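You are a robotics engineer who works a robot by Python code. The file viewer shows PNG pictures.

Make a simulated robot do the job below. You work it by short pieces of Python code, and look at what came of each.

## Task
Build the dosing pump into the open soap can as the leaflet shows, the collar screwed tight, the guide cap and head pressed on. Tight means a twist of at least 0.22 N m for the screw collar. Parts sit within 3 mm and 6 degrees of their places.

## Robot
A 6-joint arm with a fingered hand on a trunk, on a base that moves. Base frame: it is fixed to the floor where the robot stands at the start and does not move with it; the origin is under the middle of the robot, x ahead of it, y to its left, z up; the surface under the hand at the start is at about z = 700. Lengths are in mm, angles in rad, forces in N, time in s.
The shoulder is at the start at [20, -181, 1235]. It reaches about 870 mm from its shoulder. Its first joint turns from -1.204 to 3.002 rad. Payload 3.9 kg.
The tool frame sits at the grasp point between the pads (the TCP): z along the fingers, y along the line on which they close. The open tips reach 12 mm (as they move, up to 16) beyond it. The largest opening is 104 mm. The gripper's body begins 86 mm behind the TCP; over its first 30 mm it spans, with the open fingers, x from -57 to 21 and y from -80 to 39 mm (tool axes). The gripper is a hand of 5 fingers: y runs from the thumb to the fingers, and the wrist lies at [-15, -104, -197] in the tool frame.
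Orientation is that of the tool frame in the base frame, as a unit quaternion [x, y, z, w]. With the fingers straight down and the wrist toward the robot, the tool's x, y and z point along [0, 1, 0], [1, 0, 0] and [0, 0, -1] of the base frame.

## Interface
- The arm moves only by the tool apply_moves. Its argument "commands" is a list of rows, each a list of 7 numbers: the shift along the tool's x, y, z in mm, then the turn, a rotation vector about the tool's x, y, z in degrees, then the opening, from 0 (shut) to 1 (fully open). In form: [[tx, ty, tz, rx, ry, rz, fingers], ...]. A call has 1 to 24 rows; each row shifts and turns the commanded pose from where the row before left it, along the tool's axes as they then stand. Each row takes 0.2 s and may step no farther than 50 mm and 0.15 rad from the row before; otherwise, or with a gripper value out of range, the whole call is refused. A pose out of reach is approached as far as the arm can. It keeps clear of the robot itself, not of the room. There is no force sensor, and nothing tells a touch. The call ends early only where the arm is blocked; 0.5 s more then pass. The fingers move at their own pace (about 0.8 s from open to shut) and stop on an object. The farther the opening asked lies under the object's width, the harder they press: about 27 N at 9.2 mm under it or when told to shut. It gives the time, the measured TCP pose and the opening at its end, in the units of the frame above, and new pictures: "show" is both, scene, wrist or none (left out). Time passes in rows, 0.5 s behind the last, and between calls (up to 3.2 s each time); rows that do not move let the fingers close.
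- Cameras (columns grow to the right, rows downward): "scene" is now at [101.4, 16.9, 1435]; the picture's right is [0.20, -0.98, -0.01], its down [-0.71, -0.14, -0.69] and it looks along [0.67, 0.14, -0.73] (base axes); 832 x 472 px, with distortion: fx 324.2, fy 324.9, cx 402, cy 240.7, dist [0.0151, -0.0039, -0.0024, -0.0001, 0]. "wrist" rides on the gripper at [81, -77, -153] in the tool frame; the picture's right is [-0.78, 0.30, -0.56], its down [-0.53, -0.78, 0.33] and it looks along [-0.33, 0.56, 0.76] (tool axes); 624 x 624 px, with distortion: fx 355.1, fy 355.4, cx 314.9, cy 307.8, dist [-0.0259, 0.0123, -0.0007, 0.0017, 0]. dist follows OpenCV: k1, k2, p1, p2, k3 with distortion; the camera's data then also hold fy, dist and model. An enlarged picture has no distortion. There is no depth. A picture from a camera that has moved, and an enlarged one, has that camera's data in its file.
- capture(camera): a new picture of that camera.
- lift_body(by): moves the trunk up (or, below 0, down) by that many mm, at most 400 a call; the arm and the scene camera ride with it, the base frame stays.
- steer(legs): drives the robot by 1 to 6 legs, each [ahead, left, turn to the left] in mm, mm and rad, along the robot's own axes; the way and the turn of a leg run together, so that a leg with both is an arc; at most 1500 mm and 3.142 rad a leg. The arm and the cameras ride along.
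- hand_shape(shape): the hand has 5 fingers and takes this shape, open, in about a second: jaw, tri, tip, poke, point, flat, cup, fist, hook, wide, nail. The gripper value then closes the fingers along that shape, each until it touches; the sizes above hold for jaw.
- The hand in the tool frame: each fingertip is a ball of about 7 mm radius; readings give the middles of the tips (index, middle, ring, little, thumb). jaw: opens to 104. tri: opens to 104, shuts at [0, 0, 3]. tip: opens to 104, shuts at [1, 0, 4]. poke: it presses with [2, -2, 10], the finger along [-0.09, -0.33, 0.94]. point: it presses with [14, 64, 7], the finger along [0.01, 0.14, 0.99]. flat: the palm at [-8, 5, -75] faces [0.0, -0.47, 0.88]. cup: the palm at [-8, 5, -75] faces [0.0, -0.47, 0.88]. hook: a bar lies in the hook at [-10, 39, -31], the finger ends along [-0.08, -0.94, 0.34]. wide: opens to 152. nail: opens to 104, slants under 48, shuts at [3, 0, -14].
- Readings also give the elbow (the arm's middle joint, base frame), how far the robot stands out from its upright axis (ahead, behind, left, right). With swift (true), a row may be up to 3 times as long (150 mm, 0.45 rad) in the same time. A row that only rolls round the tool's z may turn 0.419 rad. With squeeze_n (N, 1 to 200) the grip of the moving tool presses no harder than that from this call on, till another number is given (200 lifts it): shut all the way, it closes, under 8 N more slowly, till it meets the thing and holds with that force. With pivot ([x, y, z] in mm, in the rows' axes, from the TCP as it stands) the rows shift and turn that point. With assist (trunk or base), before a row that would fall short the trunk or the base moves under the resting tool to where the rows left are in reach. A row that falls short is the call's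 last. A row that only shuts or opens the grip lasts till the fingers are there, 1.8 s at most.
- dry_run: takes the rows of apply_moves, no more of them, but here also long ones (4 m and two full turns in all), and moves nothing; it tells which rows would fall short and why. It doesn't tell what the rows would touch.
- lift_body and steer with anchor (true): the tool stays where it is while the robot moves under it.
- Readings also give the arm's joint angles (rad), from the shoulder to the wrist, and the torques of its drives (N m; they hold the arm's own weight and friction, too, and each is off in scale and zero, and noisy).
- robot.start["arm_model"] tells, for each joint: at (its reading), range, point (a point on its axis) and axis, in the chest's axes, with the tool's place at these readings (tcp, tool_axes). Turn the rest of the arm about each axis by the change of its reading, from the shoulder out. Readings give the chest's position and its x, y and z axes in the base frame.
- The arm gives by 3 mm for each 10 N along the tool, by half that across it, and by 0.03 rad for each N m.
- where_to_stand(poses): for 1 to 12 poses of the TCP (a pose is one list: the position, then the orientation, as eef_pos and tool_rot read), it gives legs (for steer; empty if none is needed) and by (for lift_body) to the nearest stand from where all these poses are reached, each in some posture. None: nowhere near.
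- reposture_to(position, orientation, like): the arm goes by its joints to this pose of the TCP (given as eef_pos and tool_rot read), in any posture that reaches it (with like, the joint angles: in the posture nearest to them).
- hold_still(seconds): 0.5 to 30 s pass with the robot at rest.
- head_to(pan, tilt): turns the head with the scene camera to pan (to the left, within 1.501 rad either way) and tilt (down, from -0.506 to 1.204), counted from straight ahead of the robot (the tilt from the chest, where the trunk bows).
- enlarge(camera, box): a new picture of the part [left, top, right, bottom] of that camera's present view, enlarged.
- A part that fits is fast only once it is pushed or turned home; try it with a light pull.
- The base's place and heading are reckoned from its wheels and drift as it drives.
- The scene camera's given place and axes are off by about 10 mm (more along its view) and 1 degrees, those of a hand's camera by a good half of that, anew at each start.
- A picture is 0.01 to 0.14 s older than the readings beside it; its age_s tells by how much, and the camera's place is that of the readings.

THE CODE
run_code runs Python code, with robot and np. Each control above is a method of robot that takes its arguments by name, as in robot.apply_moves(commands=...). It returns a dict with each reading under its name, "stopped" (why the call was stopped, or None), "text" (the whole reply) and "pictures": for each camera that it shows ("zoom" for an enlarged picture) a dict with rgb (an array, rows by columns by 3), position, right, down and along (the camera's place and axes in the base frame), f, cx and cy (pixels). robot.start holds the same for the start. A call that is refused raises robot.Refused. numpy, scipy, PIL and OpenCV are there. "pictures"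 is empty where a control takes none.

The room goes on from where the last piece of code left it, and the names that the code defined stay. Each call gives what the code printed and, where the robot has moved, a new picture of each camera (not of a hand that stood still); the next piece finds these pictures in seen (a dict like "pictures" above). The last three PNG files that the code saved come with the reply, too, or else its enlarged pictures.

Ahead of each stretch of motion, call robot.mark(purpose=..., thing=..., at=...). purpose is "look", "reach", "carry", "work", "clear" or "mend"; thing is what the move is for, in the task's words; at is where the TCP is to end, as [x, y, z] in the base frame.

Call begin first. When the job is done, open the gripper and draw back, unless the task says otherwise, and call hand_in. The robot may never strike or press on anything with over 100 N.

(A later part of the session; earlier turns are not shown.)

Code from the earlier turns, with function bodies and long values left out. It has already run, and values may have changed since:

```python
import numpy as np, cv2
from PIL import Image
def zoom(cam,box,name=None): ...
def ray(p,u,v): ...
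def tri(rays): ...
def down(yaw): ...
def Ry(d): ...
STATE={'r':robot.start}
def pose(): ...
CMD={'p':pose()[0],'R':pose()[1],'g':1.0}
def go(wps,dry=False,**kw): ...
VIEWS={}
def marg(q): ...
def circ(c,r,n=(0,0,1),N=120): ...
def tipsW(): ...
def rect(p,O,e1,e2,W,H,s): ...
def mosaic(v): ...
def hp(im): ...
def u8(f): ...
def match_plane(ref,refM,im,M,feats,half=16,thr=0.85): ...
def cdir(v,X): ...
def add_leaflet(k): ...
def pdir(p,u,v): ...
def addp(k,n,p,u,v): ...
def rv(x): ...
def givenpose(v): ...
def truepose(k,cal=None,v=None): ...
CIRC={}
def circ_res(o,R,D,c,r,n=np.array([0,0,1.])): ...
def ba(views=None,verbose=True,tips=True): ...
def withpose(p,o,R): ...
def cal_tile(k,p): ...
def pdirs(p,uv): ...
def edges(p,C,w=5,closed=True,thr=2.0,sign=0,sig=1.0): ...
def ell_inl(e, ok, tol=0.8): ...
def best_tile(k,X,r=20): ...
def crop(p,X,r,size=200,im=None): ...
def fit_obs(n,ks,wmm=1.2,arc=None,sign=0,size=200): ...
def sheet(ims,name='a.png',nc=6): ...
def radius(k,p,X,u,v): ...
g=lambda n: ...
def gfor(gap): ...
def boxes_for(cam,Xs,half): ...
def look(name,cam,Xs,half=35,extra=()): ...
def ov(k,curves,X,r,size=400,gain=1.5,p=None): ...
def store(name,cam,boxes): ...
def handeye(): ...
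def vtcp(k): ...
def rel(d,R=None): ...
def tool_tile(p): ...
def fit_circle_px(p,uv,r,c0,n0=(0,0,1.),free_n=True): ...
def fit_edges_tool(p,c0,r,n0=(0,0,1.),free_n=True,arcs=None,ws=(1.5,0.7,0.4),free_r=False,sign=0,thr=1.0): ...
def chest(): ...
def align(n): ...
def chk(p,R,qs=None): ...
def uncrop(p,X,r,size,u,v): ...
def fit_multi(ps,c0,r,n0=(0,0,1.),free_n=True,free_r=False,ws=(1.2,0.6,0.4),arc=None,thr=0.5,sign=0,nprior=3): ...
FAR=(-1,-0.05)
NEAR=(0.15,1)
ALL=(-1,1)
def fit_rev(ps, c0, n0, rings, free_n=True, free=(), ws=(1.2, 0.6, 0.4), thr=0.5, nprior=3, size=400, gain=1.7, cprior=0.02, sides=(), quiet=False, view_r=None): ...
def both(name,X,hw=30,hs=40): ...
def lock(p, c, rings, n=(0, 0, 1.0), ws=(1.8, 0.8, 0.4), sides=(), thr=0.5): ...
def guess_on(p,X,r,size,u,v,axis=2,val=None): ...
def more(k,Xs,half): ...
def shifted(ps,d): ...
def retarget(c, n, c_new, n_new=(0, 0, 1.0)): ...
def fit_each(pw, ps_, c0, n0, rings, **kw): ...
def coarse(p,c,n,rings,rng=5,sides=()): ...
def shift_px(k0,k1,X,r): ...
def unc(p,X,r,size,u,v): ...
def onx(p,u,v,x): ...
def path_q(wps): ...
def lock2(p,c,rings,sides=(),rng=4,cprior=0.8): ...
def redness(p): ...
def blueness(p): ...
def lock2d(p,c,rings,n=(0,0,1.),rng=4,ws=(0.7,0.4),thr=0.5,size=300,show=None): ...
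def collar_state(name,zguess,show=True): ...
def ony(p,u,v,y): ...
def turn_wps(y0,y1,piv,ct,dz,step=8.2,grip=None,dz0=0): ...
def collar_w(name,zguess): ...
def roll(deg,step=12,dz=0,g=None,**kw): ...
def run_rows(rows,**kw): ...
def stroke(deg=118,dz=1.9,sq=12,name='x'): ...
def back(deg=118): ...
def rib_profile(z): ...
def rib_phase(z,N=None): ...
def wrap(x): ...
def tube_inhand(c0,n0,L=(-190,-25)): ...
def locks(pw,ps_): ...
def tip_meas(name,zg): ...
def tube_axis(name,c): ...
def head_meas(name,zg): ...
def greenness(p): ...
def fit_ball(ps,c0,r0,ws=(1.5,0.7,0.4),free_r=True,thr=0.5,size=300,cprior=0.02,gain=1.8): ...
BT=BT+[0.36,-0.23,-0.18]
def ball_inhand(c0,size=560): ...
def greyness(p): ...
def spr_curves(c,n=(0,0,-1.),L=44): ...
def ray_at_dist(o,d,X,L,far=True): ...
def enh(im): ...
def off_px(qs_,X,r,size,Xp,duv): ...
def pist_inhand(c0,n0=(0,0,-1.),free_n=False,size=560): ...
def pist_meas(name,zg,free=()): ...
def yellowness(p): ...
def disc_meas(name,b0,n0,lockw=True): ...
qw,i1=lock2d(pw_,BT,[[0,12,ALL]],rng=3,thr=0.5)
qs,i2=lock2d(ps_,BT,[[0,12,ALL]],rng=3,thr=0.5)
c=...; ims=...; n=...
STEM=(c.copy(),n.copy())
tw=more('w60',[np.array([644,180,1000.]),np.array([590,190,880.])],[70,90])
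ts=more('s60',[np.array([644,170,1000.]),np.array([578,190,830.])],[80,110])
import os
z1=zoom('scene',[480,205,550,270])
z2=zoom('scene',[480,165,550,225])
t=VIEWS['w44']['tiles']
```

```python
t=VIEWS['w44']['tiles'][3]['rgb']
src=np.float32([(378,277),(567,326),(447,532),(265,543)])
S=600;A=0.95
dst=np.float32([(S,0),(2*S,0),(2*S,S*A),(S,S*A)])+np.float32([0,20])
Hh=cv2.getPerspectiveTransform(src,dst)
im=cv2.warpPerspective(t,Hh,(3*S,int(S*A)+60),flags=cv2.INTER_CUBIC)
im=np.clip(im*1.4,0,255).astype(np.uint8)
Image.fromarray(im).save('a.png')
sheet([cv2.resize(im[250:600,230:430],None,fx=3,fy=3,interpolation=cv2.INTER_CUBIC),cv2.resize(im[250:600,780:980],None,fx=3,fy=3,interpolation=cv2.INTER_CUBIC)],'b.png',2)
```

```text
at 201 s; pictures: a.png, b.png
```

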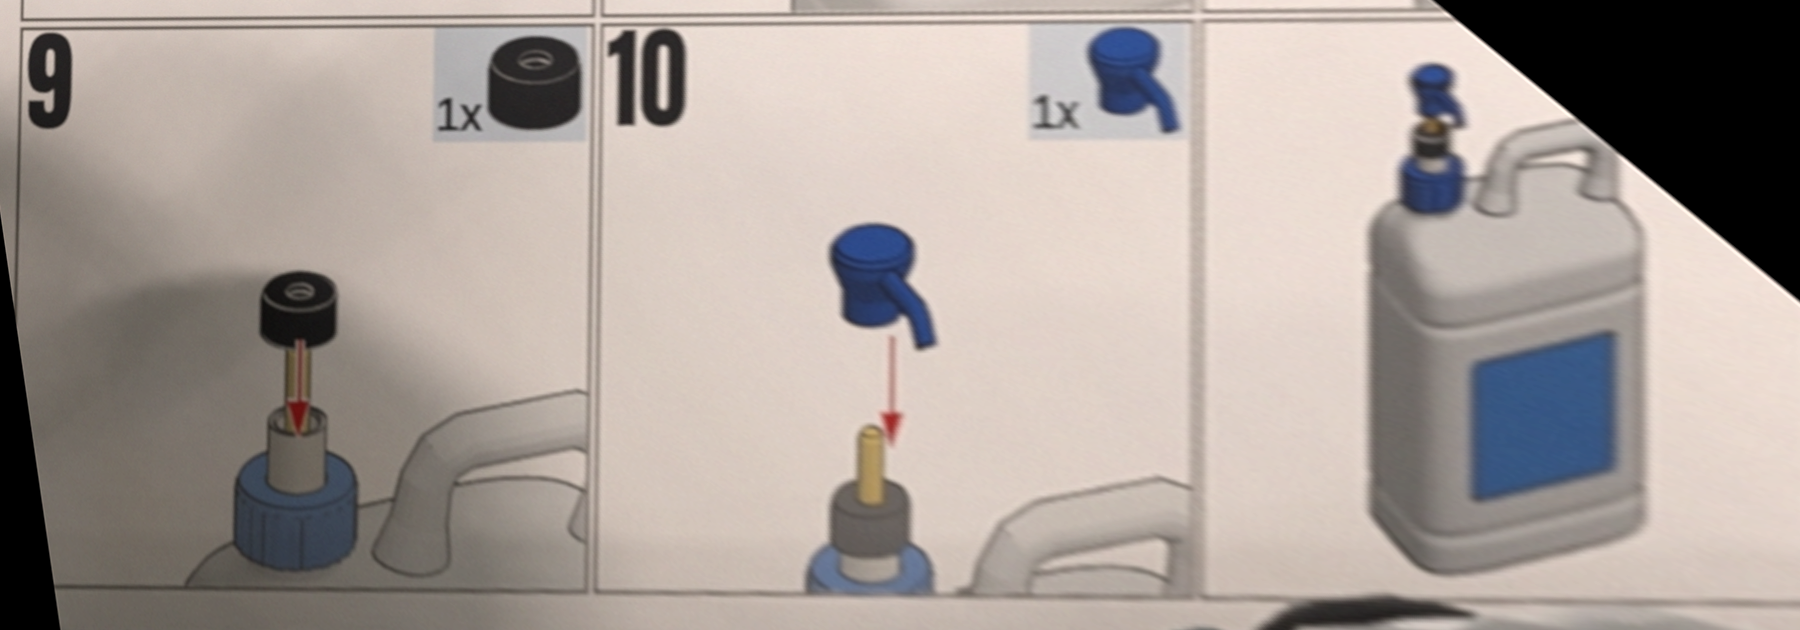

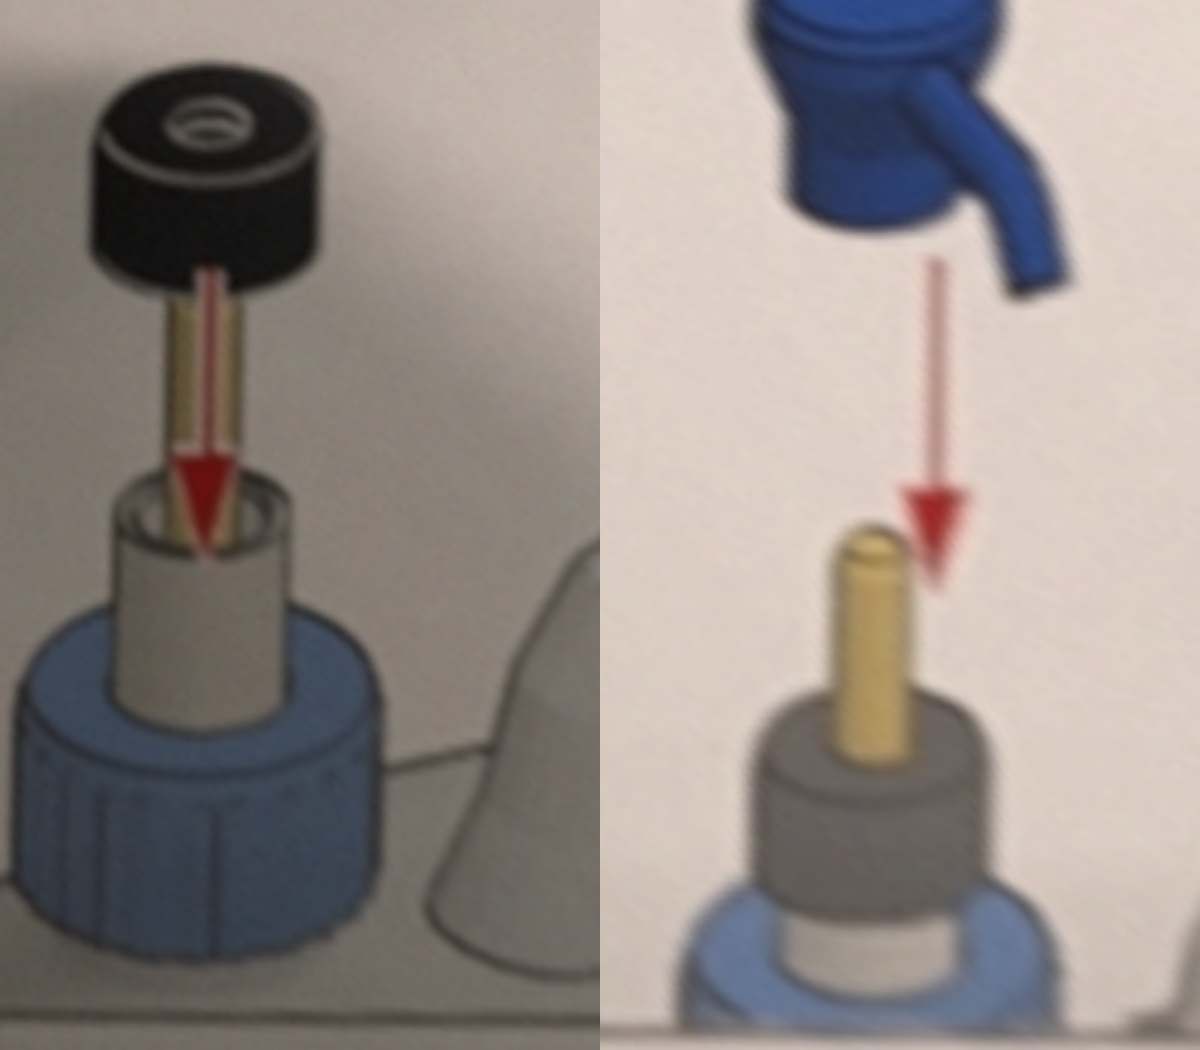

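```python
def hz(p,uv,z):
    out=[]
    for u in uv:
        d=p['along']+p['right']*(u[0]-p['cx'])/p['f']+p['down']*(u[1]-p['cy'])/p['f'];o=p['position'];out.append(o+d*(z-o[2])/d[2])
    return np.array(out)
# label corners: wrist tile 1, scene tile 1
k=624/600
lw=np.array([(880-600,142),(822-600,588)])*k
ls=np.array([((800-600)*832/600,(860-600)*474/600),((985-600)*832/600,(800-600)*474/600),((815-600)*832/600,(1042-600)*474/600),((985-600)*832/600,(980-600)*474/600)])
for z in (860,880,900):
    a=hz(tw[1],lw,z);b=hz(ts[1],ls[:2],z);print(z,a,b,np.degrees(np.arctan2(*(a[0]-a[1])[[1,0]])),np.degrees(np.arctan2(*(b[0]-b[1])[[1,0]])))
```

```text
860 [[578.66 253.58 860.  ]
 [580.73 131.98 860.  ]] [[586.74 250.93 860.  ]
 [587.34 130.82 860.  ]] 90.97357542808246 90.28407328248451
880 [[576.35 251.46 880.  ]
 [578.3  136.49 880.  ]] [[569.89 251.38 880.  ]
 [570.47 134.93 880.  ]] 90.97357542808244 90.28407328248454
900 [[574.04 249.33 900.  ]
 [575.88 141.01 900.  ]] [[553.04 251.83 900.  ]
 [553.6  139.05 900.  ]] 90.97357542808243 90.28407328248448
at 201 s; pictures: none, as the robot has not moved
```

```python
r=STATE['r'];print({k:v for k,v in r.items() if k not in('pictures','text')})
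print(CIRC['capI'],CIRC['capO'],CIRC['headO'])
CAP=np.array([456.6,78.7,724.2])
tc=more('s60',[CAP+[10,0,-5]],[70])[0]
Image.fromarray(np.clip(tc['rgb']*1.6,0,255).astype(np.uint8)).save('a.png')
for k in VIEWS:
    t=best_tile(k,CAP,15)
    if t is not None: print(k,int(t['f']),round(np.linalg.norm(t['position']-CAP)),round(t['f']/np.linalg.norm(t['position']-CAP),1),end=' | ')
```

```text
{'stopped': None, 'time_s': 201.3, 'eef_pos': [644.8, 256.8, 1076.1], 'tool_rot': [0.209, 0.977, 0.038, 0.0], 'finger_gap': 34.4, 'shape': 'tri', 'fingertips': [[9.6, 24.1, 3.7], [-9.2, 23.3, 4.7], [-25.9, -6.4, -55.4], [-36.8, -7.9, -62.0], [0.1, -24.5, 3.3]], 'joint angles': [0.869, 0.412, 0.0, 1.337, 0.853, -1.677, -0.628], 'joint torques': [22.23, 6.38, 0.06, 7.84, -0.05, 0.38, -0.01], 'elbow': [325.0, 114.2, 1133.5], "joints allow a turn about the tool's z of": [2.793, -0.698], 'trunk travel left (down, up)': [-410.0, 47.0], 'robot x, y, heading': [-41.1, 294.3, 0.431], 'stands out': [665.0, 306.0, 285.0, 459.0], 'chest position': [-63.7, 278.0, 1306.6], 'chest axes': [[0.909, 0.4166, -0.0085], [-0.4166, 0.9091, 0.003], [0.0089, 0.0008, 1.0]], 'head pan, tilt': [-0.66, 0.801]}
[456.63  78.7  724.23   5.3 ] [456.91  78.74 724.07  14.7 ] [497.29 -84.1  734.9   15.7 ]
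s0 1500 807 1.9 | s1 1479 817 1.8 | w2 1380 551 2.5 | s2 1803 917 2.0 | w3 1741 378 4.6 | s3 1941 917 2.1 | w4 1678 299 5.6 | s7 1941 915 2.1 | s11 1947 916 2.1 | s12 1941 917 2.1 | s14 1947 917 2.1 | s33 1947 916 2.1 | w34 2074 407 5.1 | s35 1955 916 2.1 | w44 1425 192 7.4 | w48 2028 217 9.3 | s60 1941 916 2.1 |
at 201 s; pictures: a.png
```

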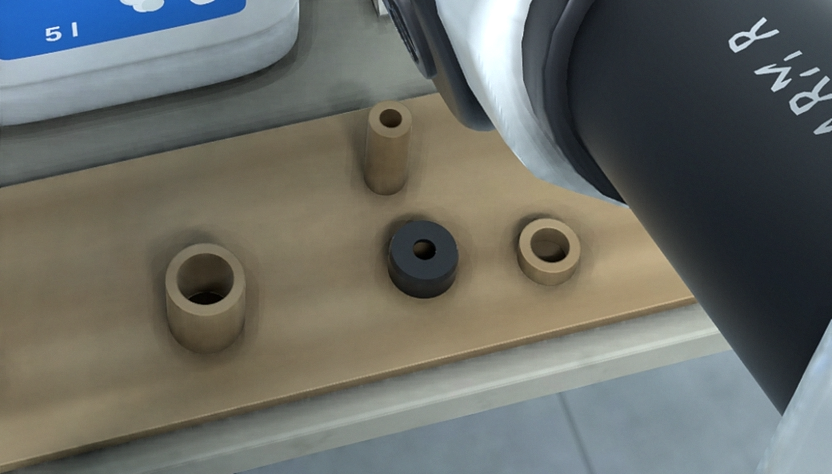

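```python
ps=[best_tile(k,CAP,15) for k in ['w44','w48','w34','w4','s60']]
c,n,fr,ims=fit_rev(ps,CAP,[0,0,1],[[0,5.3,ALL],[-0.3,14.7,FAR],[-15.7,14.7,NEAR]],sides=[[-14,-2,14.8]],free_n=False,free=[('r',0,1),('r',1,1),('r',2,0),('s',0,2)],ws=(1.2,0.7,0.5),gain=2.2)
sheet(ims,'a.png',3)
for yaw in (0,20,30,40,50,60,66,80):
    print(yaw,chk(CAP+[0,0,-2.5],down(yaw)),chk(CAP+[0,0,80],down(yaw)))
```

```text
fit [456.67  78.63 724.27] n [0.0, 0.0, 1.0] free [  5.29  15.03 -15.14  14.89] rms 0.5 inl 766 / 969
0 (array([-0.22,  0.37,  1.55, -0.  , -0.76,  0.62]), np.float64(0.0), np.float64(0.35)) (array([-0.3 ,  0.5 ,  1.85,  0.08, -0.99,  0.69]), np.float64(0.0), np.float64(0.48))
20 (array([-0.24,  0.47,  1.57,  0.39, -0.69,  0.12]), np.float64(0.0), np.float64(0.45)) (array([-0.34,  0.65,  1.85,  0.4 , -0.84,  0.34]), np.float64(0.0), np.float64(0.63))
30 (array([-0.23,  0.53,  1.56,  0.62, -0.69, -0.15]), np.float64(0.0), np.float64(0.51)) (array([-0.34,  0.72,  1.84,  0.6 , -0.79,  0.12]), np.float64(0.0), np.float64(0.67))
40 (array([-0.2 ,  0.58,  1.54,  0.83, -0.73, -0.42]), np.float64(0.0), np.float64(0.56)) (array([-0.33,  0.78,  1.82,  0.81, -0.78, -0.13]), np.float64(0.0), np.float64(0.69))
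50 (array([-0.16,  0.61,  1.5 ,  1.02, -0.8 , -0.69]), np.float64(0.0), np.float64(0.59)) (array([-0.3 ,  0.83,  1.78,  1.02, -0.8 , -0.39]), np.float64(0.0), np.float64(0.73))
60 (array([-0.11,  0.64,  1.44,  1.17, -0.89, -0.93]), np.float64(0.0), np.float64(0.62)) (array([-0.24,  0.85,  1.73,  1.2 , -0.88, -0.66]), np.float64(0.0), np.float64(0.78))
66 (array([-0.07,  0.64,  1.39,  1.23, -0.97, -1.07]), np.float64(0.0), np.float64(0.62)) (array([-0.2 ,  0.85,  1.69,  1.29, -0.95, -0.8 ]), np.float64(0.0), np.float64(0.82))
80 (array([ 0.04,  0.64,  1.27,  1.29, -1.15, -1.35]), np.float64(0.0), np.float64(0.64)) (array([-0.1 ,  0.83,  1.59,  1.39, -1.14, -1.1 ]), np.float64(0.0), np.float64(0.81))
at 201 s; pictures: a.png
```

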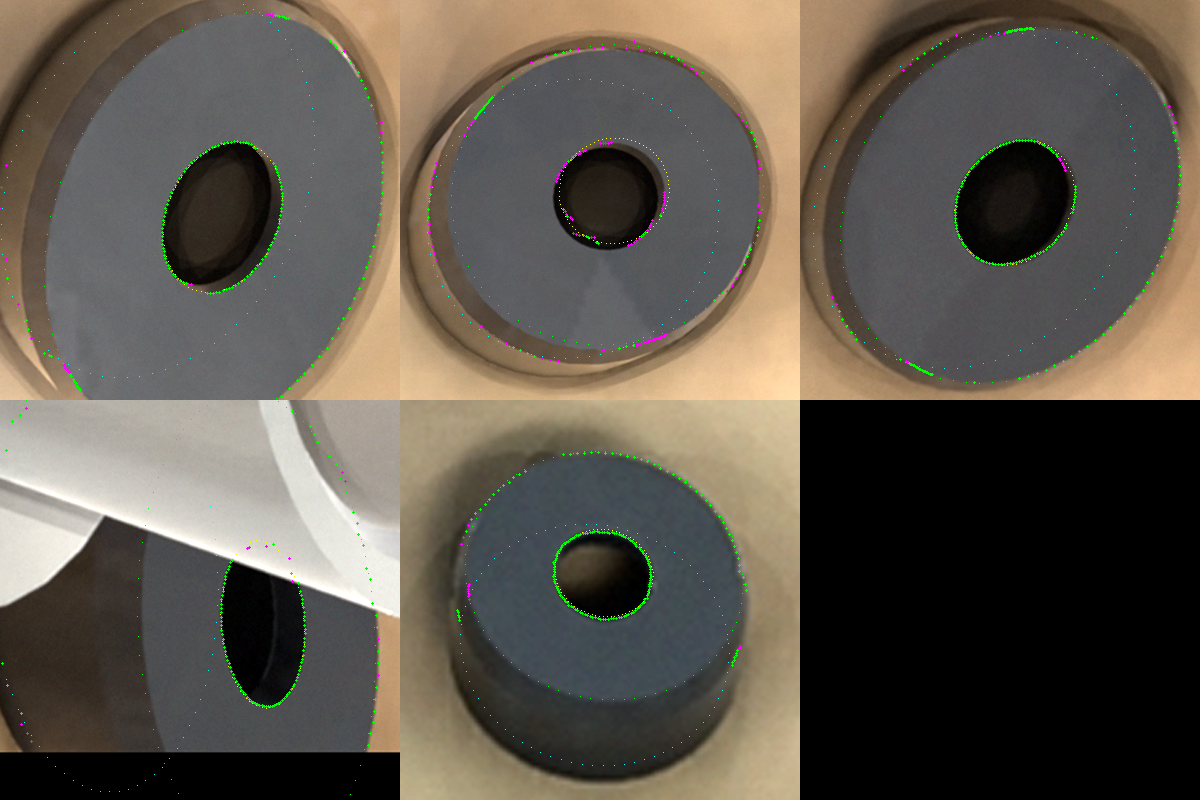

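```python
p,R=pose()
th=more('s60',[p+R@[0,0,-45]],[80])[0]
tw2=more('w60',[p+R@[-25,15,-40]],[60])[0]
def tl(P): return p+np.array(P,float)@R.T
grid=[tl([[-27,y,z] for y in range(-20,70,2)]) for z in (-20,-30,-40,-50)]+[tl([[-27,y,z] for z in range(-60,-10,2)]) for y in (0,30)]
sheet([ov(None,grid,p+R@[0,0,-45],80,640,1.7,th),ov(None,grid,p+R@[-25,15,-40],60,640,1.7,tw2)],'a.png',2)
```

```text
at 201 s; pictures: a.png
```

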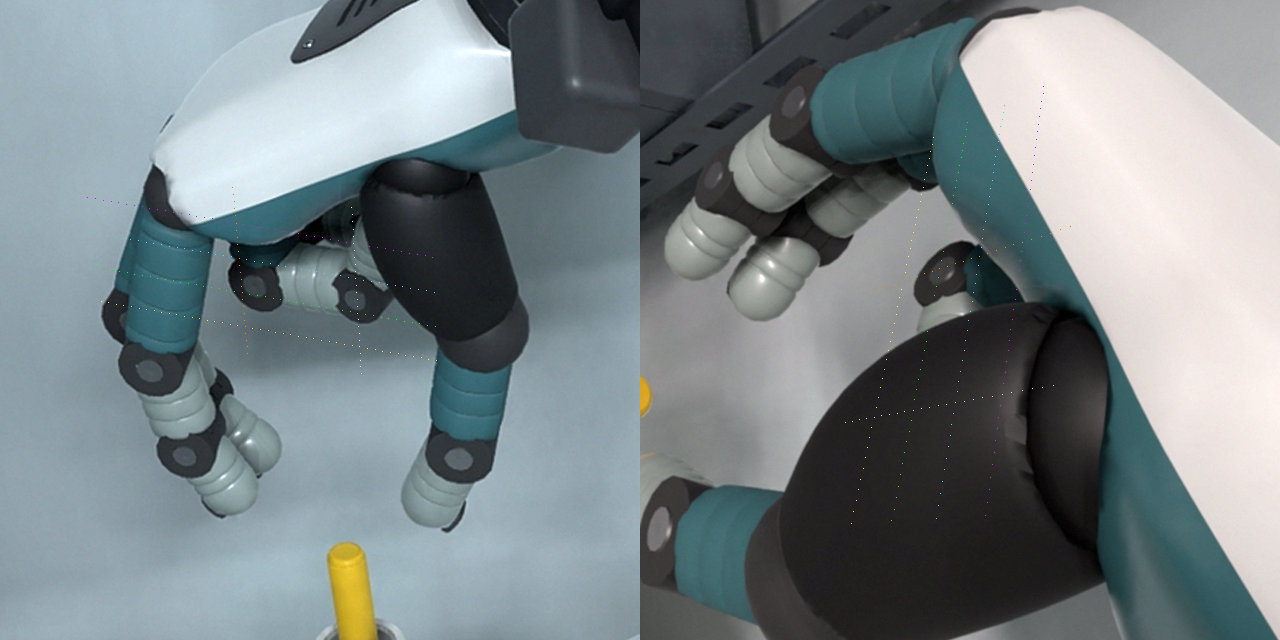

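```python
def cray(pp,X,r,size,uv):
    _,M=crop(pp,np.array(X,float),r,size);Mi=cv2.invertAffineTransform(M);q=Mi@np.array([uv[0],uv[1],1.]);return ray(pp,*q)
X,e=tri([cray(th,p+R@[0,0,-45],80,640,(256,287)),cray(tw2,p+R@[-25,15,-40],60,640,(305,272))]);print('ring PIP face',R.T@(X-p),e)
X,e=tri([cray(th,p+R@[0,0,-45],80,640,(149,371)),cray(tw2,p+R@[-25,15,-40],60,640,(153,104))]);print('index PIP face',R.T@(X-p),e)
HOLD=np.array([506,81,755.])
ps=[t for t in [best_tile(k,HOLD,9) for k in ['w48','w34','w3','s60','s35']] if t is not None]
c,n,fr,ims=fit_rev(ps,HOLD,[0,0,1],[[0,4.8,ALL],[0,9.6,ALL]],free_n=False,free=[('r',0,1),('r',1,1)],ws=(2,1,0.5),gain=1.6,size=300)
sheet(ims,'a.png',5);HOLD=c
Y=86
wp=[((590,240,1082),down(68),0.36,30),((520,195,1040),down(72),0.40,45),((475,125,910),down(80),0.42,45),((457,79,790),down(Y),0.42,45),((457,79,722),down(Y),0.42,20)]
np.set_printoptions(linewidth=200)
print(path_q(wp))
```

```text
ring PIP face [-22.85  24.75 -35.75] [0.5, 0.5]
index PIP face [ 18.24  37.   -35.02] [0.1, 0.1]
fit [506.45  81.94 757.74] n [0.0, 0.0, 1.0] free [4.98 9.97] rms 0.53 inl 593 / 710
[[ 618.4   247.37 1078.83    0.8     0.43    1.47    0.87   -1.74   -0.58    0.      0.26]
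 [ 590.    240.   1082.      0.74    0.46    1.62    0.9    -1.81   -0.51    0.      0.2 ]
 [ 566.67  225.   1068.      0.63    0.54    1.73    1.     -1.78   -0.48    0.      0.23]
 [ 543.33  210.   1054.      0.51    0.63    1.83    1.1    -1.71   -0.45    0.      0.29]
 [ 520.    195.   1040.      0.39    0.74    1.92    1.2    -1.62   -0.43    0.      0.39]
 [ 508.75  177.5  1007.5     0.27    0.82    1.92    1.26   -1.5    -0.5     0.      0.51]
 [ 497.5   160.    975.      0.16    0.88    1.91    1.31   -1.39   -0.59    0.      0.6 ]
 [ 486.25  142.5   942.5     0.06    0.92    1.88    1.36   -1.3    -0.68    0.      0.63]
 [ 475.    125.    910.     -0.02    0.94    1.84    1.4    -1.24   -0.79    0.      0.67]
 [ 469.    109.67  870.     -0.04    0.89    1.75    1.4    -1.22   -0.94    0.      0.77]
 [ 463.     94.33  830.     -0.04    0.83    1.63    1.39   -1.23   -1.09    0.      0.78]
 [ 457.     79.    790.     -0.02    0.77    1.5     1.38   -1.24   -1.25    0.      0.75]
 [ 457.     79.    773.      0.      0.73    1.44    1.36   -1.24   -1.3     0.      0.71]
 [ 457.     79.    756.      0.03    0.69    1.37    1.33   -1.24   -1.35    0.      0.69]
 [ 457.     79.    739.      0.06    0.66    1.3     1.31   -1.24   -1.4     0.      0.67]
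 [ 457.     79.    722.      0.09    0.62    1.22    1.29   -1.23   -1.46    0.      0.66]]
at 201 s; pictures: a.png
```

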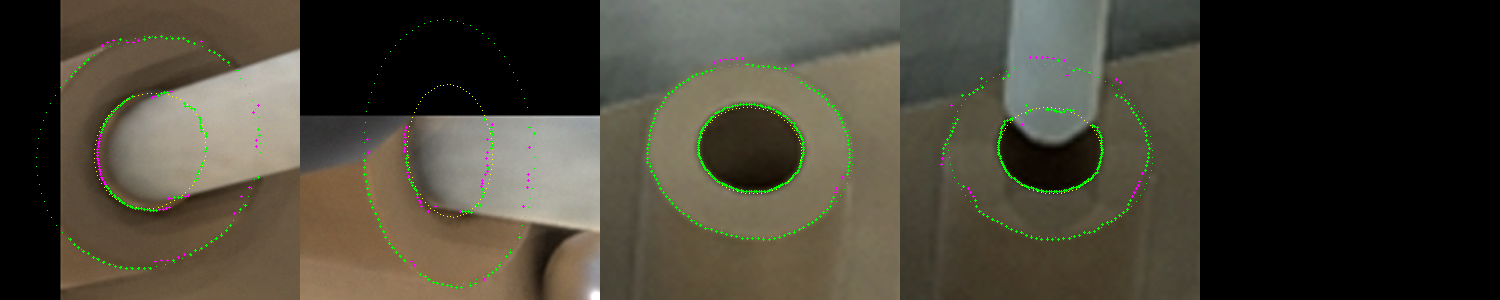

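```python
CAP=np.array([456.67,78.63,724.27])
Y=88;Rc=down(Y)@Ry(-6)
print(Rc)
hov=CAP+[0,0,32]
wp=[((590,240,1082),down(68),0.36,30),((520,195,1040),down(72)@Ry(-2),0.39,45),((475,125,910),down(82)@Ry(-5),0.41,45),((458,82,800),Rc,0.41,45),(hov,Rc,0.41,24)]
print(path_q(wp)[:,9:].T)
robot.mark(purpose='reach',thing='guide cap',at=[float(x) for x in CAP+[0,0,-2]])
go(wp)
pw_,ps_=both('61',CAP+[0,0,-5],32,70)
sheet([ov(None,[circ(CAP,15,N=80),circ(CAP,5.3,N=40)],CAP,40,500,1.7,pw_),ov(None,[circ(CAP,15,N=80)],CAP+[10,0,10],70,500,1.7,ps_)],'a.png',2)
```

```text
[[-0.99  0.03  0.1 ]
 [ 0.03  1.   -0.  ]
 [-0.1   0.   -0.99]]
[[0.   0.   0.   0.   0.   0.   0.   0.   0.   0.   0.   0.   0.   0.  ]
 [0.26 0.2  0.24 0.3  0.41 0.54 0.56 0.58 0.62 0.7  0.79 0.8  0.74 0.7 ]]
t 205.4 stopped None pos [455.5  80.8 757.1] ypr [87.92 -6.19 -0.23] gap 41.7 | meas-cmd [-1.17  2.17  0.83] [ 0.22 -0.2  -0.05]
  q [-0.058, 0.717, 0.0, 1.471, 1.337, -1.133, -1.386] tau [8.96, 13.29, -0.14, 6.39, -0.09, 0.0, -0.07]
at 205 s; pictures: scene, wrist, a.png
```

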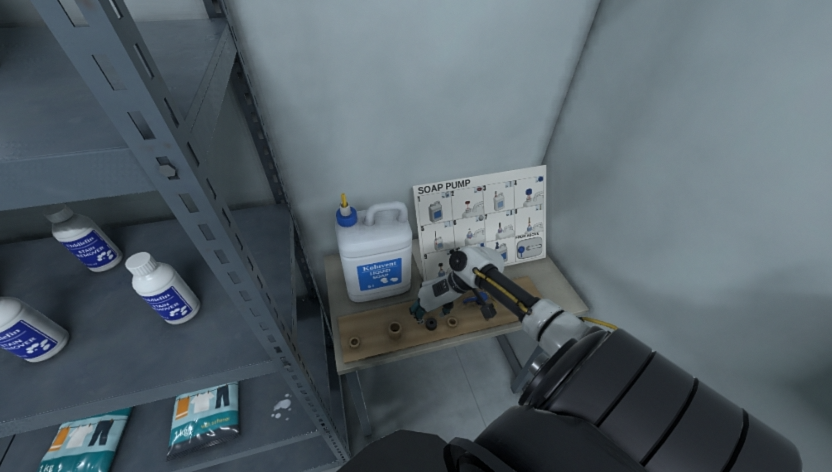

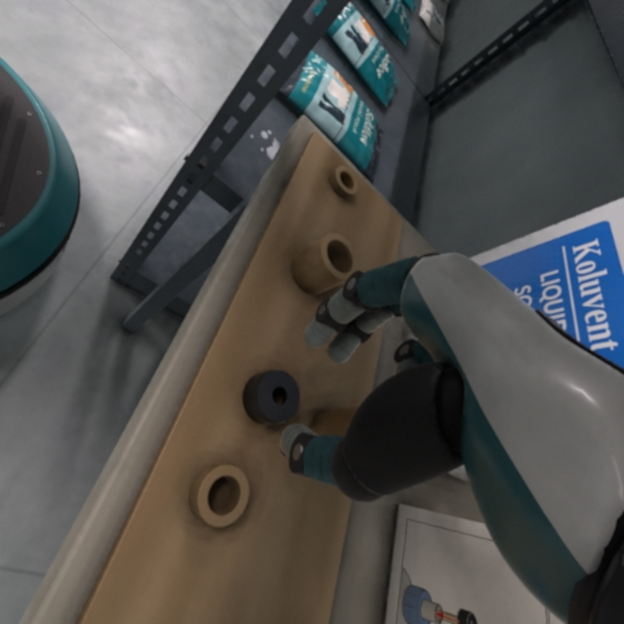

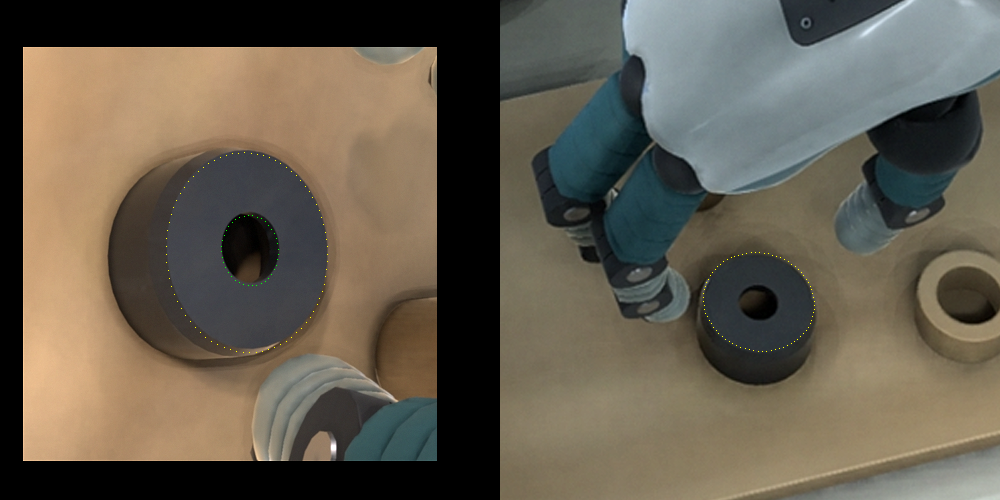

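```python
qw,i1=lock2d(pw_,CAP,[[0,5.3,ALL],[0,15,ALL]],rng=2,thr=0.4)
qs,i2=lock2d(ps_,CAP,[[0,5.3,ALL],[0,15,ALL]],rng=2,thr=0.4)
c,n,fr,ims=fit_rev([qw,qs],CAP,[0,0,1],[[0,5.3,ALL],[0,15,ALL],[-3.5,15.6,(0.3,1)],[-17,15.6,(0.3,1)]],sides=[[-15,-5,15.6]],free_n=False,free=[('r',1,1),('r',2,0),('r',3,0),('r',3,1),('s',0,2)],ws=(1.2,0.7,0.5),gain=2.4,size=600,thr=0.3)
sheet(ims,'a.png',2)
print(vtcp('w61'),pose()[0])
```

```text
lock [ 0.16 -0.42 -0.06] inl 228 / 237
lock [ 0.19 -0.24  0.16] inl 217 / 223
fit [456.65  78.63 724.29] n [0.0, 0.0, 1.0] free [ 14.96  -4.5  -15.84  15.99  15.98] rms 0.3 inl 658 / 709
(array([456.77,  81.04, 756.95]), array([[-0.99,  0.04,  0.11],
       [ 0.04,  1.  , -0.  ],
       [-0.11,  0.  , -0.99]])) [455.5  80.8 757.1]
at 205 s; pictures: a.png
```

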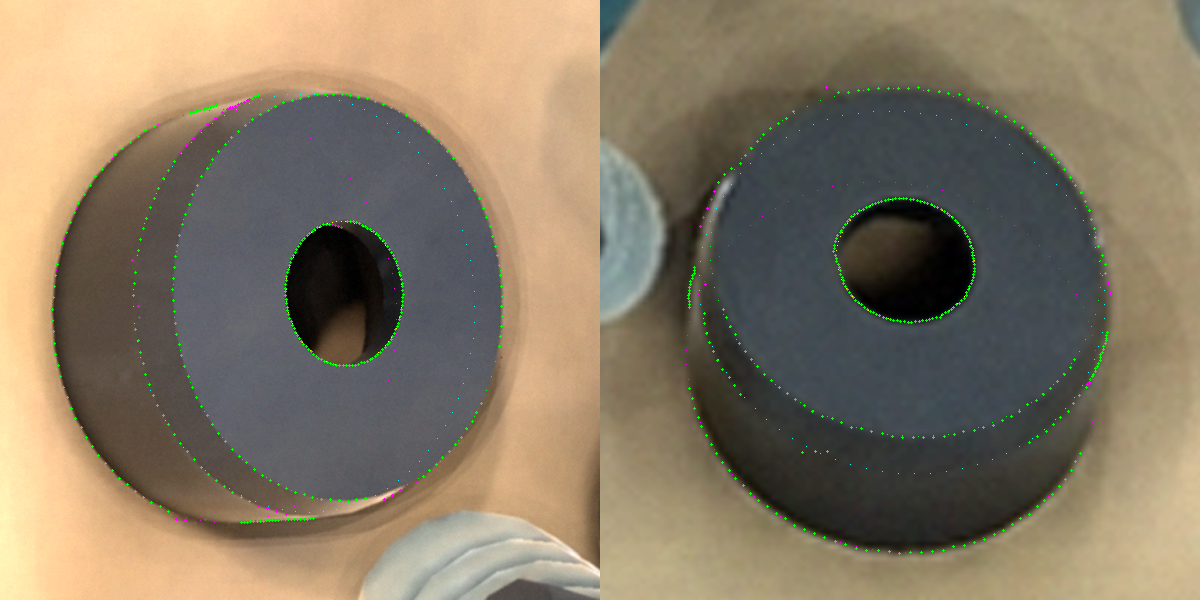

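```python
go([(CMD['p']+[-0.65,-2.5,-18],None,0.41,18),(CMD['p']+[-0.65,-2.5,-34.6],None,0.41,9)])
pw_,ps_=both('62',CAP+[0,0,-5],32,70)
CR=[[0,5.3,ALL],[0,15,ALL],[-15.9,16,(0.3,1)]]
qw,i1=lock2d(pw_,CAP,CR,rng=3,thr=0.4,size=500)
v=vtcp('w62');t=v[0]+qw['position']-pw_['position'];print('tcp',t,'cap in tool',v[1].T@(CAP-t))
sheet([i1,ov(None,[circ(CAP,15,N=80)],CAP+[10,0,10],70,500,1.7,ps_)],'a.png',2)
```

```text
t 206.9 stopped None pos [456.3  78.4 722.3] ypr [88.26 -6.07 -0.32] gap 41.7 | meas-cmd [0.28 2.27 0.63] [ 0.32 -0.09  0.29]
  q [0.005, 0.646, 0.0, 1.314, 1.314, -1.138, -1.517] tau [9.04, 13.78, -0.21, 6.83, 0.03, -0.09, 0.05]
lock [ 0.52 -0.73  0.02] inl 274 / 284
tcp [456.66  78.07 721.71] cap in tool [-0.26  0.57 -2.54]
at 207 s; pictures: scene, wrist, a.png
```

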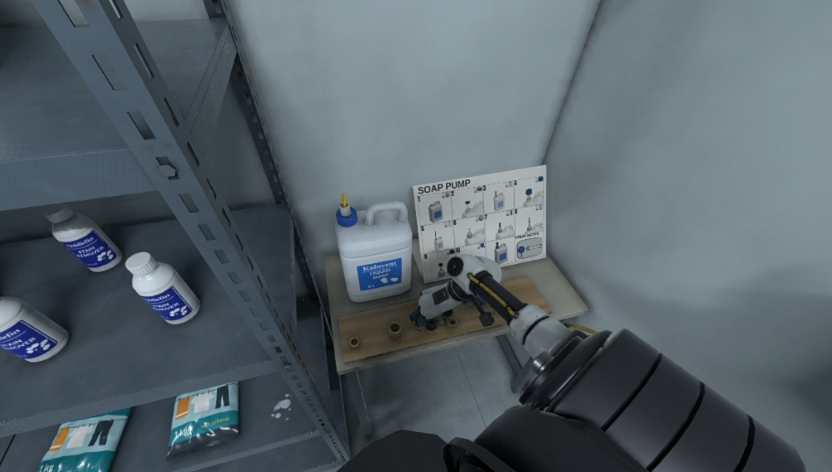

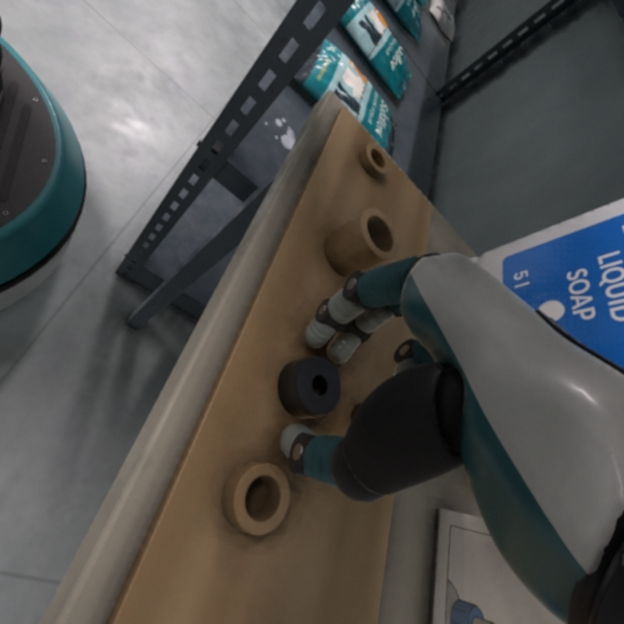

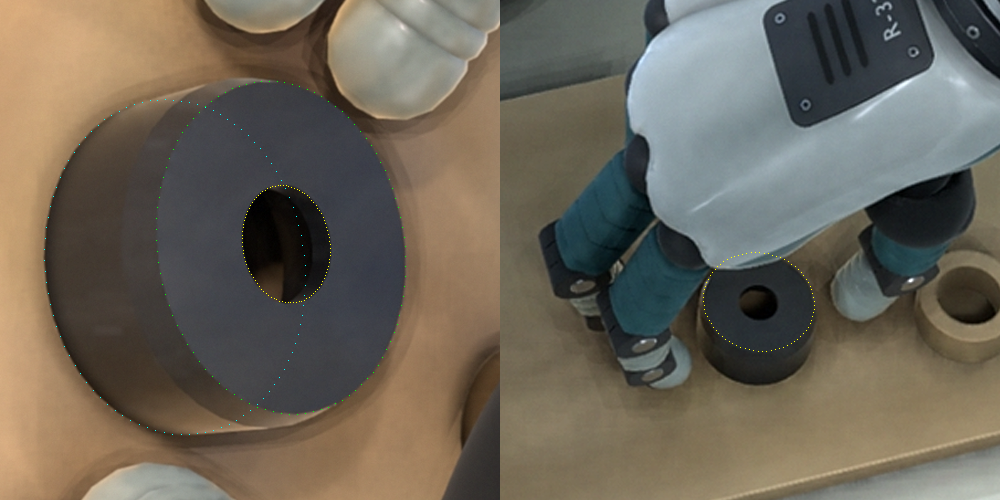

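```python
go([(None,None,0.0,10)],squeeze_n=7)
pw_,ps_=both('63',CAP+[0,0,-5],32,70)
qs=shifted([ps_],[0.19,-0.24,0.16])[0]
c,n,fr,ims=fit_rev([pw_],CAP,[0,0,1],CR,sides=[[-15,-5,16]],ws=(1.5,0.7,0.5),gain=2.2,size=500,thr=0.4)
v=vtcp('w63');print('cap in tool',v[1].T@(c-v[0]),v[1].T@n,STATE['r']['fingertips'])
sheet(ims+[ov(None,[circ(CAP,15,N=80)],CAP+[0,0,0],40,500,1.7,qs)],'a.png',2)
```

```text
t 208.0 stopped None pos [456.3  78.1 722.3] ypr [88.26 -6.07 -0.32] gap 26.2 | meas-cmd [0.28 1.97 0.63] [ 0.32 -0.09  0.29]
  q [0.005, 0.648, 0.0, 1.314, 1.314, -1.138, -1.517] tau [8.8, 12.89, 0.52, 6.67, 0.03, -0.04, -0.04]
fit [456.06  78.16 724.58] n [-0.014, -0.004, 1.0] free [] rms 0.38 inl 285 / 323
cap in tool [-0.25 -0.32 -2.88] [-0.09  0.   -1.  ] [[9.3, 19.3, 3.6], [-8.6, 19.6, 3.6], [-25.8, -7.1, -58.4], [-36.0, -8.7, -64.8], [0.6, -21.8, 2.8]]
at 208 s; pictures: scene, wrist, a.png
```

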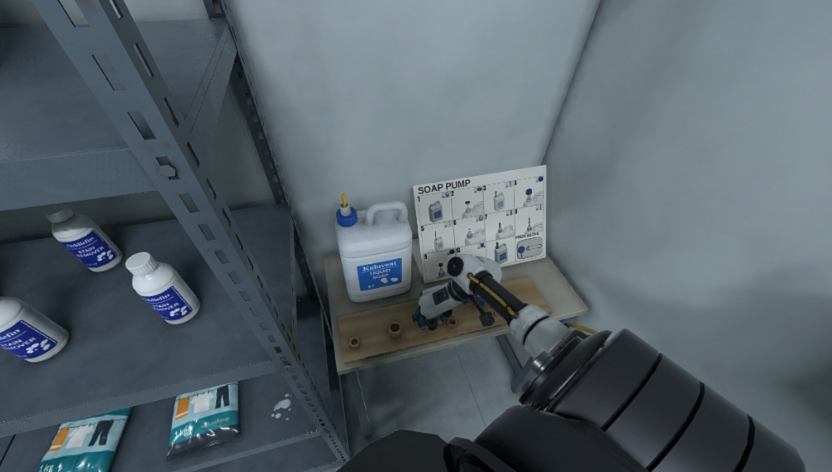

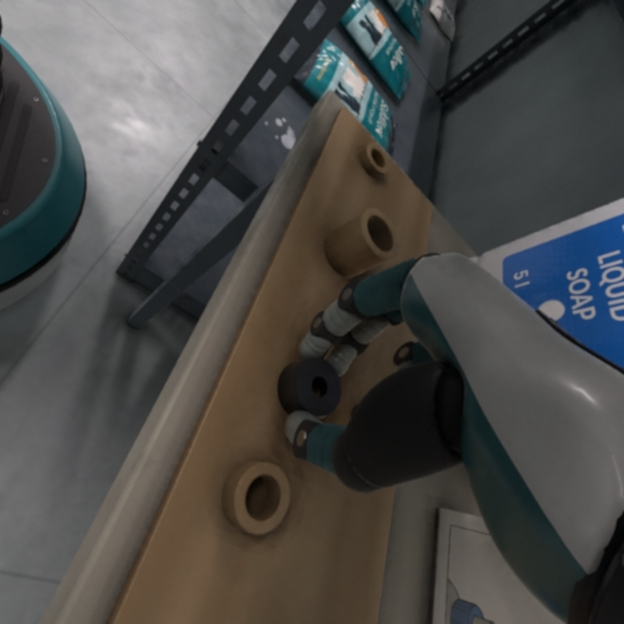

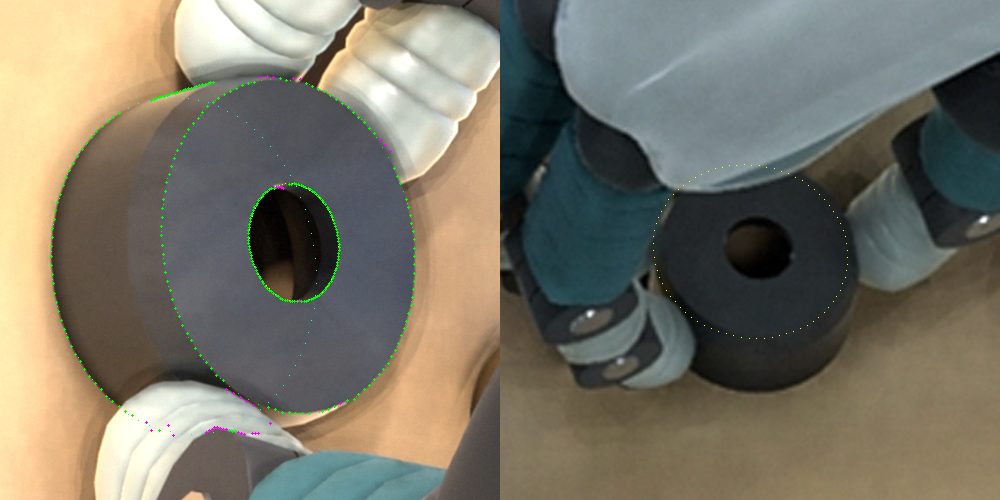

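```python
Rn=down(74)@Ry(-5.3)
ctool=np.array([-0.25,-0.3,-2.9])
hov=np.array([BT[0],BT[1]-0.3,BT[2]+31.3+7+16])-Rn@ctool+[1.0,-1.0,-0.5]
wp=[(CMD['p']+[-1,0,14],None,0,14),((458,82,800),Rc,0,35),((475,125,910),down(84)@Ry(-5.5),0,45),((520,195,1040),down(78)@Ry(-5.3),0,45),((590,240,1086),Rn,0,40),((628,252,1082),Rn,0,24),(hov,Rn,0,12)]
print(hov,path_q(wp)[:,9:].T)
robot.mark(purpose='carry',thing='guide cap onto the pump body',at=[float(x) for x in BT+[0,0,0.5]])
go(wp)
pw_,ps_=both('64',BT+[0,0,25],48,60)
sheet([ov(None,[circ(BT,12,N=80)],BT+[0,0,25],48,600,1.6,pw_),ov(None,[circ(BT,12,N=80)],BT+[0,0,25],55,600,1.6,ps_)],'a.png',2)
```

```text
[ 645.36  255.75 1072.31] [[0.   0.   0.   0.   0.   0.   0.   0.   0.   0.   0.   0.   0.   0.   0.   0.   0.   0.  ]
 [0.64 0.65 0.72 0.79 0.8  0.71 0.63 0.59 0.57 0.52 0.4  0.3  0.23 0.19 0.21 0.24 0.26 0.28]]
t 212.8 stopped None pos [ 644.7  255.1 1072.7] ypr [73.99 -5.4  -0.3 ] gap 26.8 | meas-cmd [-0.66 -0.65  0.39] [ 0.26 -0.18  0.01]
  q [0.888, 0.372, 0.0, 1.33, 0.773, -1.731, -0.805] tau [21.58, 5.95, 0.09, 8.44, 0.0, 0.34, 0.02]
at 213 s; pictures: scene, wrist, a.png
```

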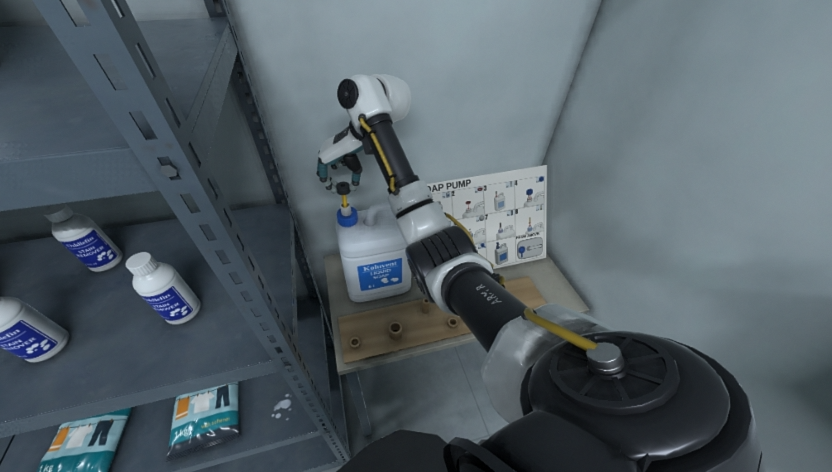

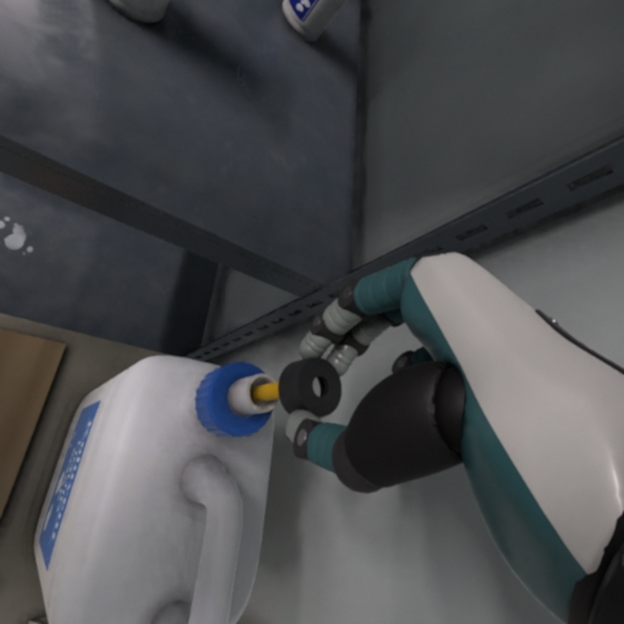

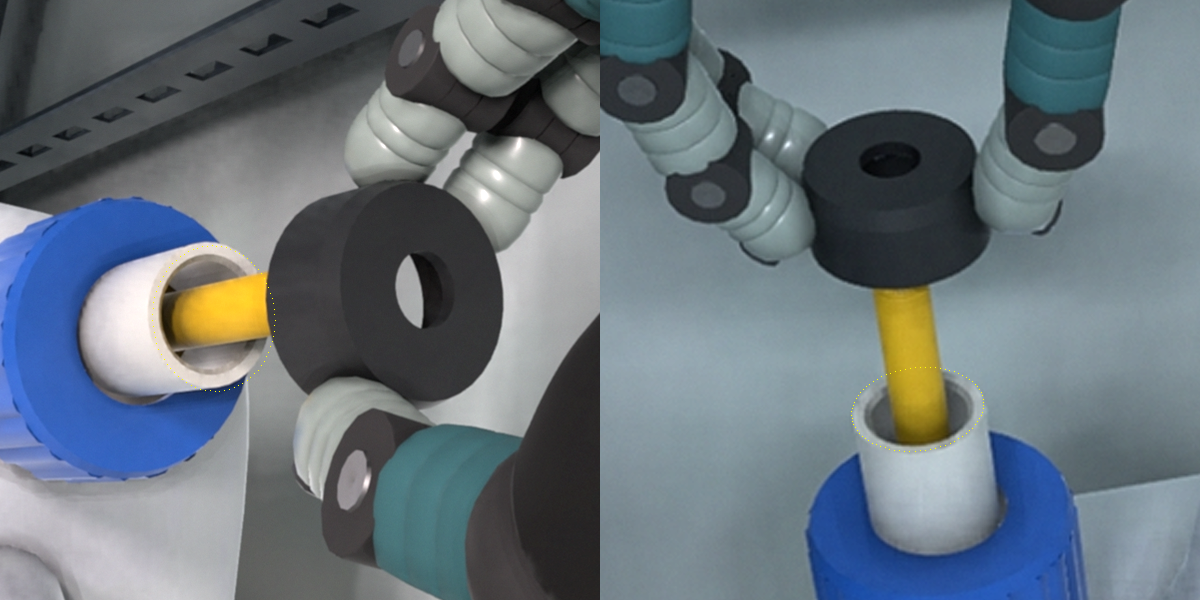

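```python
qw,i1=lock2d(pw_,BT,[[0,12,ALL]],rng=3,thr=0.5)
qs,i2=lock2d(ps_,BT,[[0,12,ALL]],rng=3,thr=0.5)
v=vtcp('w64');c0=v[0]+v[1]@ctool
c,n,fr,ims=fit_rev([qw,qs],c0,[0,0,1],CR,sides=[[-15,-5,16]],ws=(1.5,0.7,0.5),gain=2.2,size=500,thr=0.4)
print(c-BT,'in tool',v[1].T@(c-v[0]-(qw['position']-pw_['position'])))
cs,ns,fr,ims2=fit_rev([qw,qs],STEM[0],STEM[1],[],sides=[[-27,-10,5]],ws=(1.0,0.5),gain=1.6,size=500,thr=0.5,view_r=25)
print(cs-BT)
sheet(ims+ims2,'a.png',2)
```

```text
lock [ 0.82 -0.51  0.37] inl 97 / 103
lock [0.36 0.09 0.44] inl 62 / 62
fit [ 646.21  254.69 1076.04] n [0.016, -0.007, 1.0] free [] rms 0.45 inl 562 / 603
[ 1.95 -2.08 54.62] in tool [-0.78  0.01 -2.91]
fit [ 644.91  256.45 1052.71] n [0.024, -0.004, 1.0] free [] rms 0.25 inl 87 / 88
[ 0.65 -0.32 31.29]
at 213 s; pictures: a.png
```

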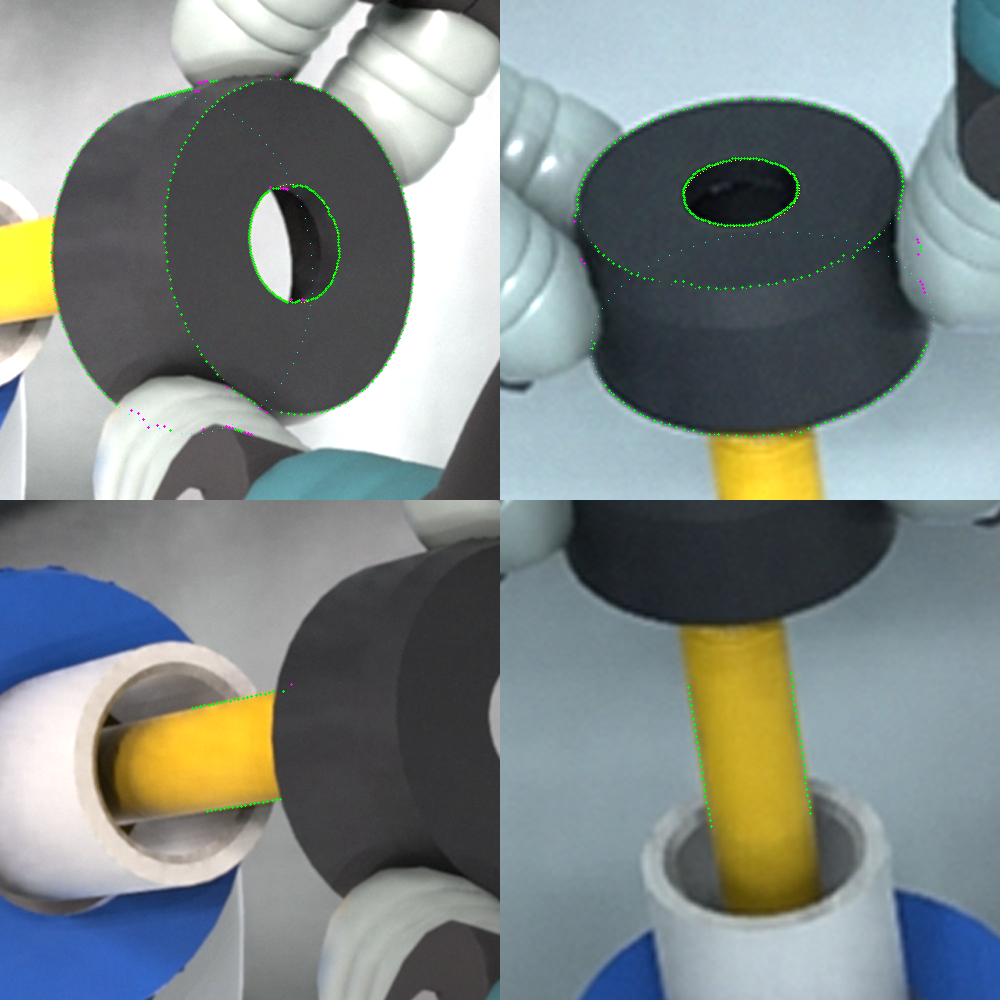

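```python
def capmeas(name,c0,n0=(0,0,1.),lockw=True,size=500):
    pw_,ps_=both(name,0.5*(BT+c0),44,58)
    qs=shifted([ps_],[0.34,0.1,0.42])[0]
    v=vtcp('w'+name)
    # cap in the wrist picture is fixed to the hand; the collar ring locks the picture
    try:
        qw,i1=lock2d(pw_,BT,[[-24.3,12.2,(0.3,1)]]+([[0,12,(0,1)]] if lockw else []),rng=2.5,thr=0.5)
    except Exception as e:
        print(e);qw=pw_
    c,n,fr,ims=fit_rev([qw,qs],c0,n0,CR,sides=[[-15,-5,16]],ws=(1.5,0.7,0.5),gain=2.0,size=size,thr=0.4,view_r=34)
    print('cap-BT',c-BT,'in tool',v[1].T@(c-v[0]-(qw['position']-pw_['position'])),v[1].T@n)
    sheet(ims,'a.png',2)
    return c,n,qw,qs
tgt=BT+[0.2,-0.3,38.5]
p1,R1=retarget(c,n,tgt)
go([(p1+[0,0,8],R1,0,10),(p1,R1,0,8)])
c,n,qw,qs=capmeas('65',tgt)
```

```text
t 213.9 stopped None pos [ 643.5  257.4 1055.5] ypr [73.98 -6.19 -0.41] gap 26.8 | meas-cmd [-0.17 -0.11 -0.66] [ 0.54 -0.05  0.02]
  q [0.846, 0.365, 0.0, 1.347, 0.763, -1.696, -0.819] tau [21.76, 6.28, 0.23, 8.45, -0.06, 0.35, 0.03]
lock [ 0.92 -0.29  0.54] inl 70 / 79
fit [ 644.65  256.97 1059.31] n [0.0, -0.003, 1.0] free [] rms 0.42 inl 557 / 593
cap-BT [ 0.39  0.2  37.89] in tool [-0.76 -0.   -2.97] [-0.11  0.   -0.99]
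at 214 s; pictures: scene, wrist, a.png
```

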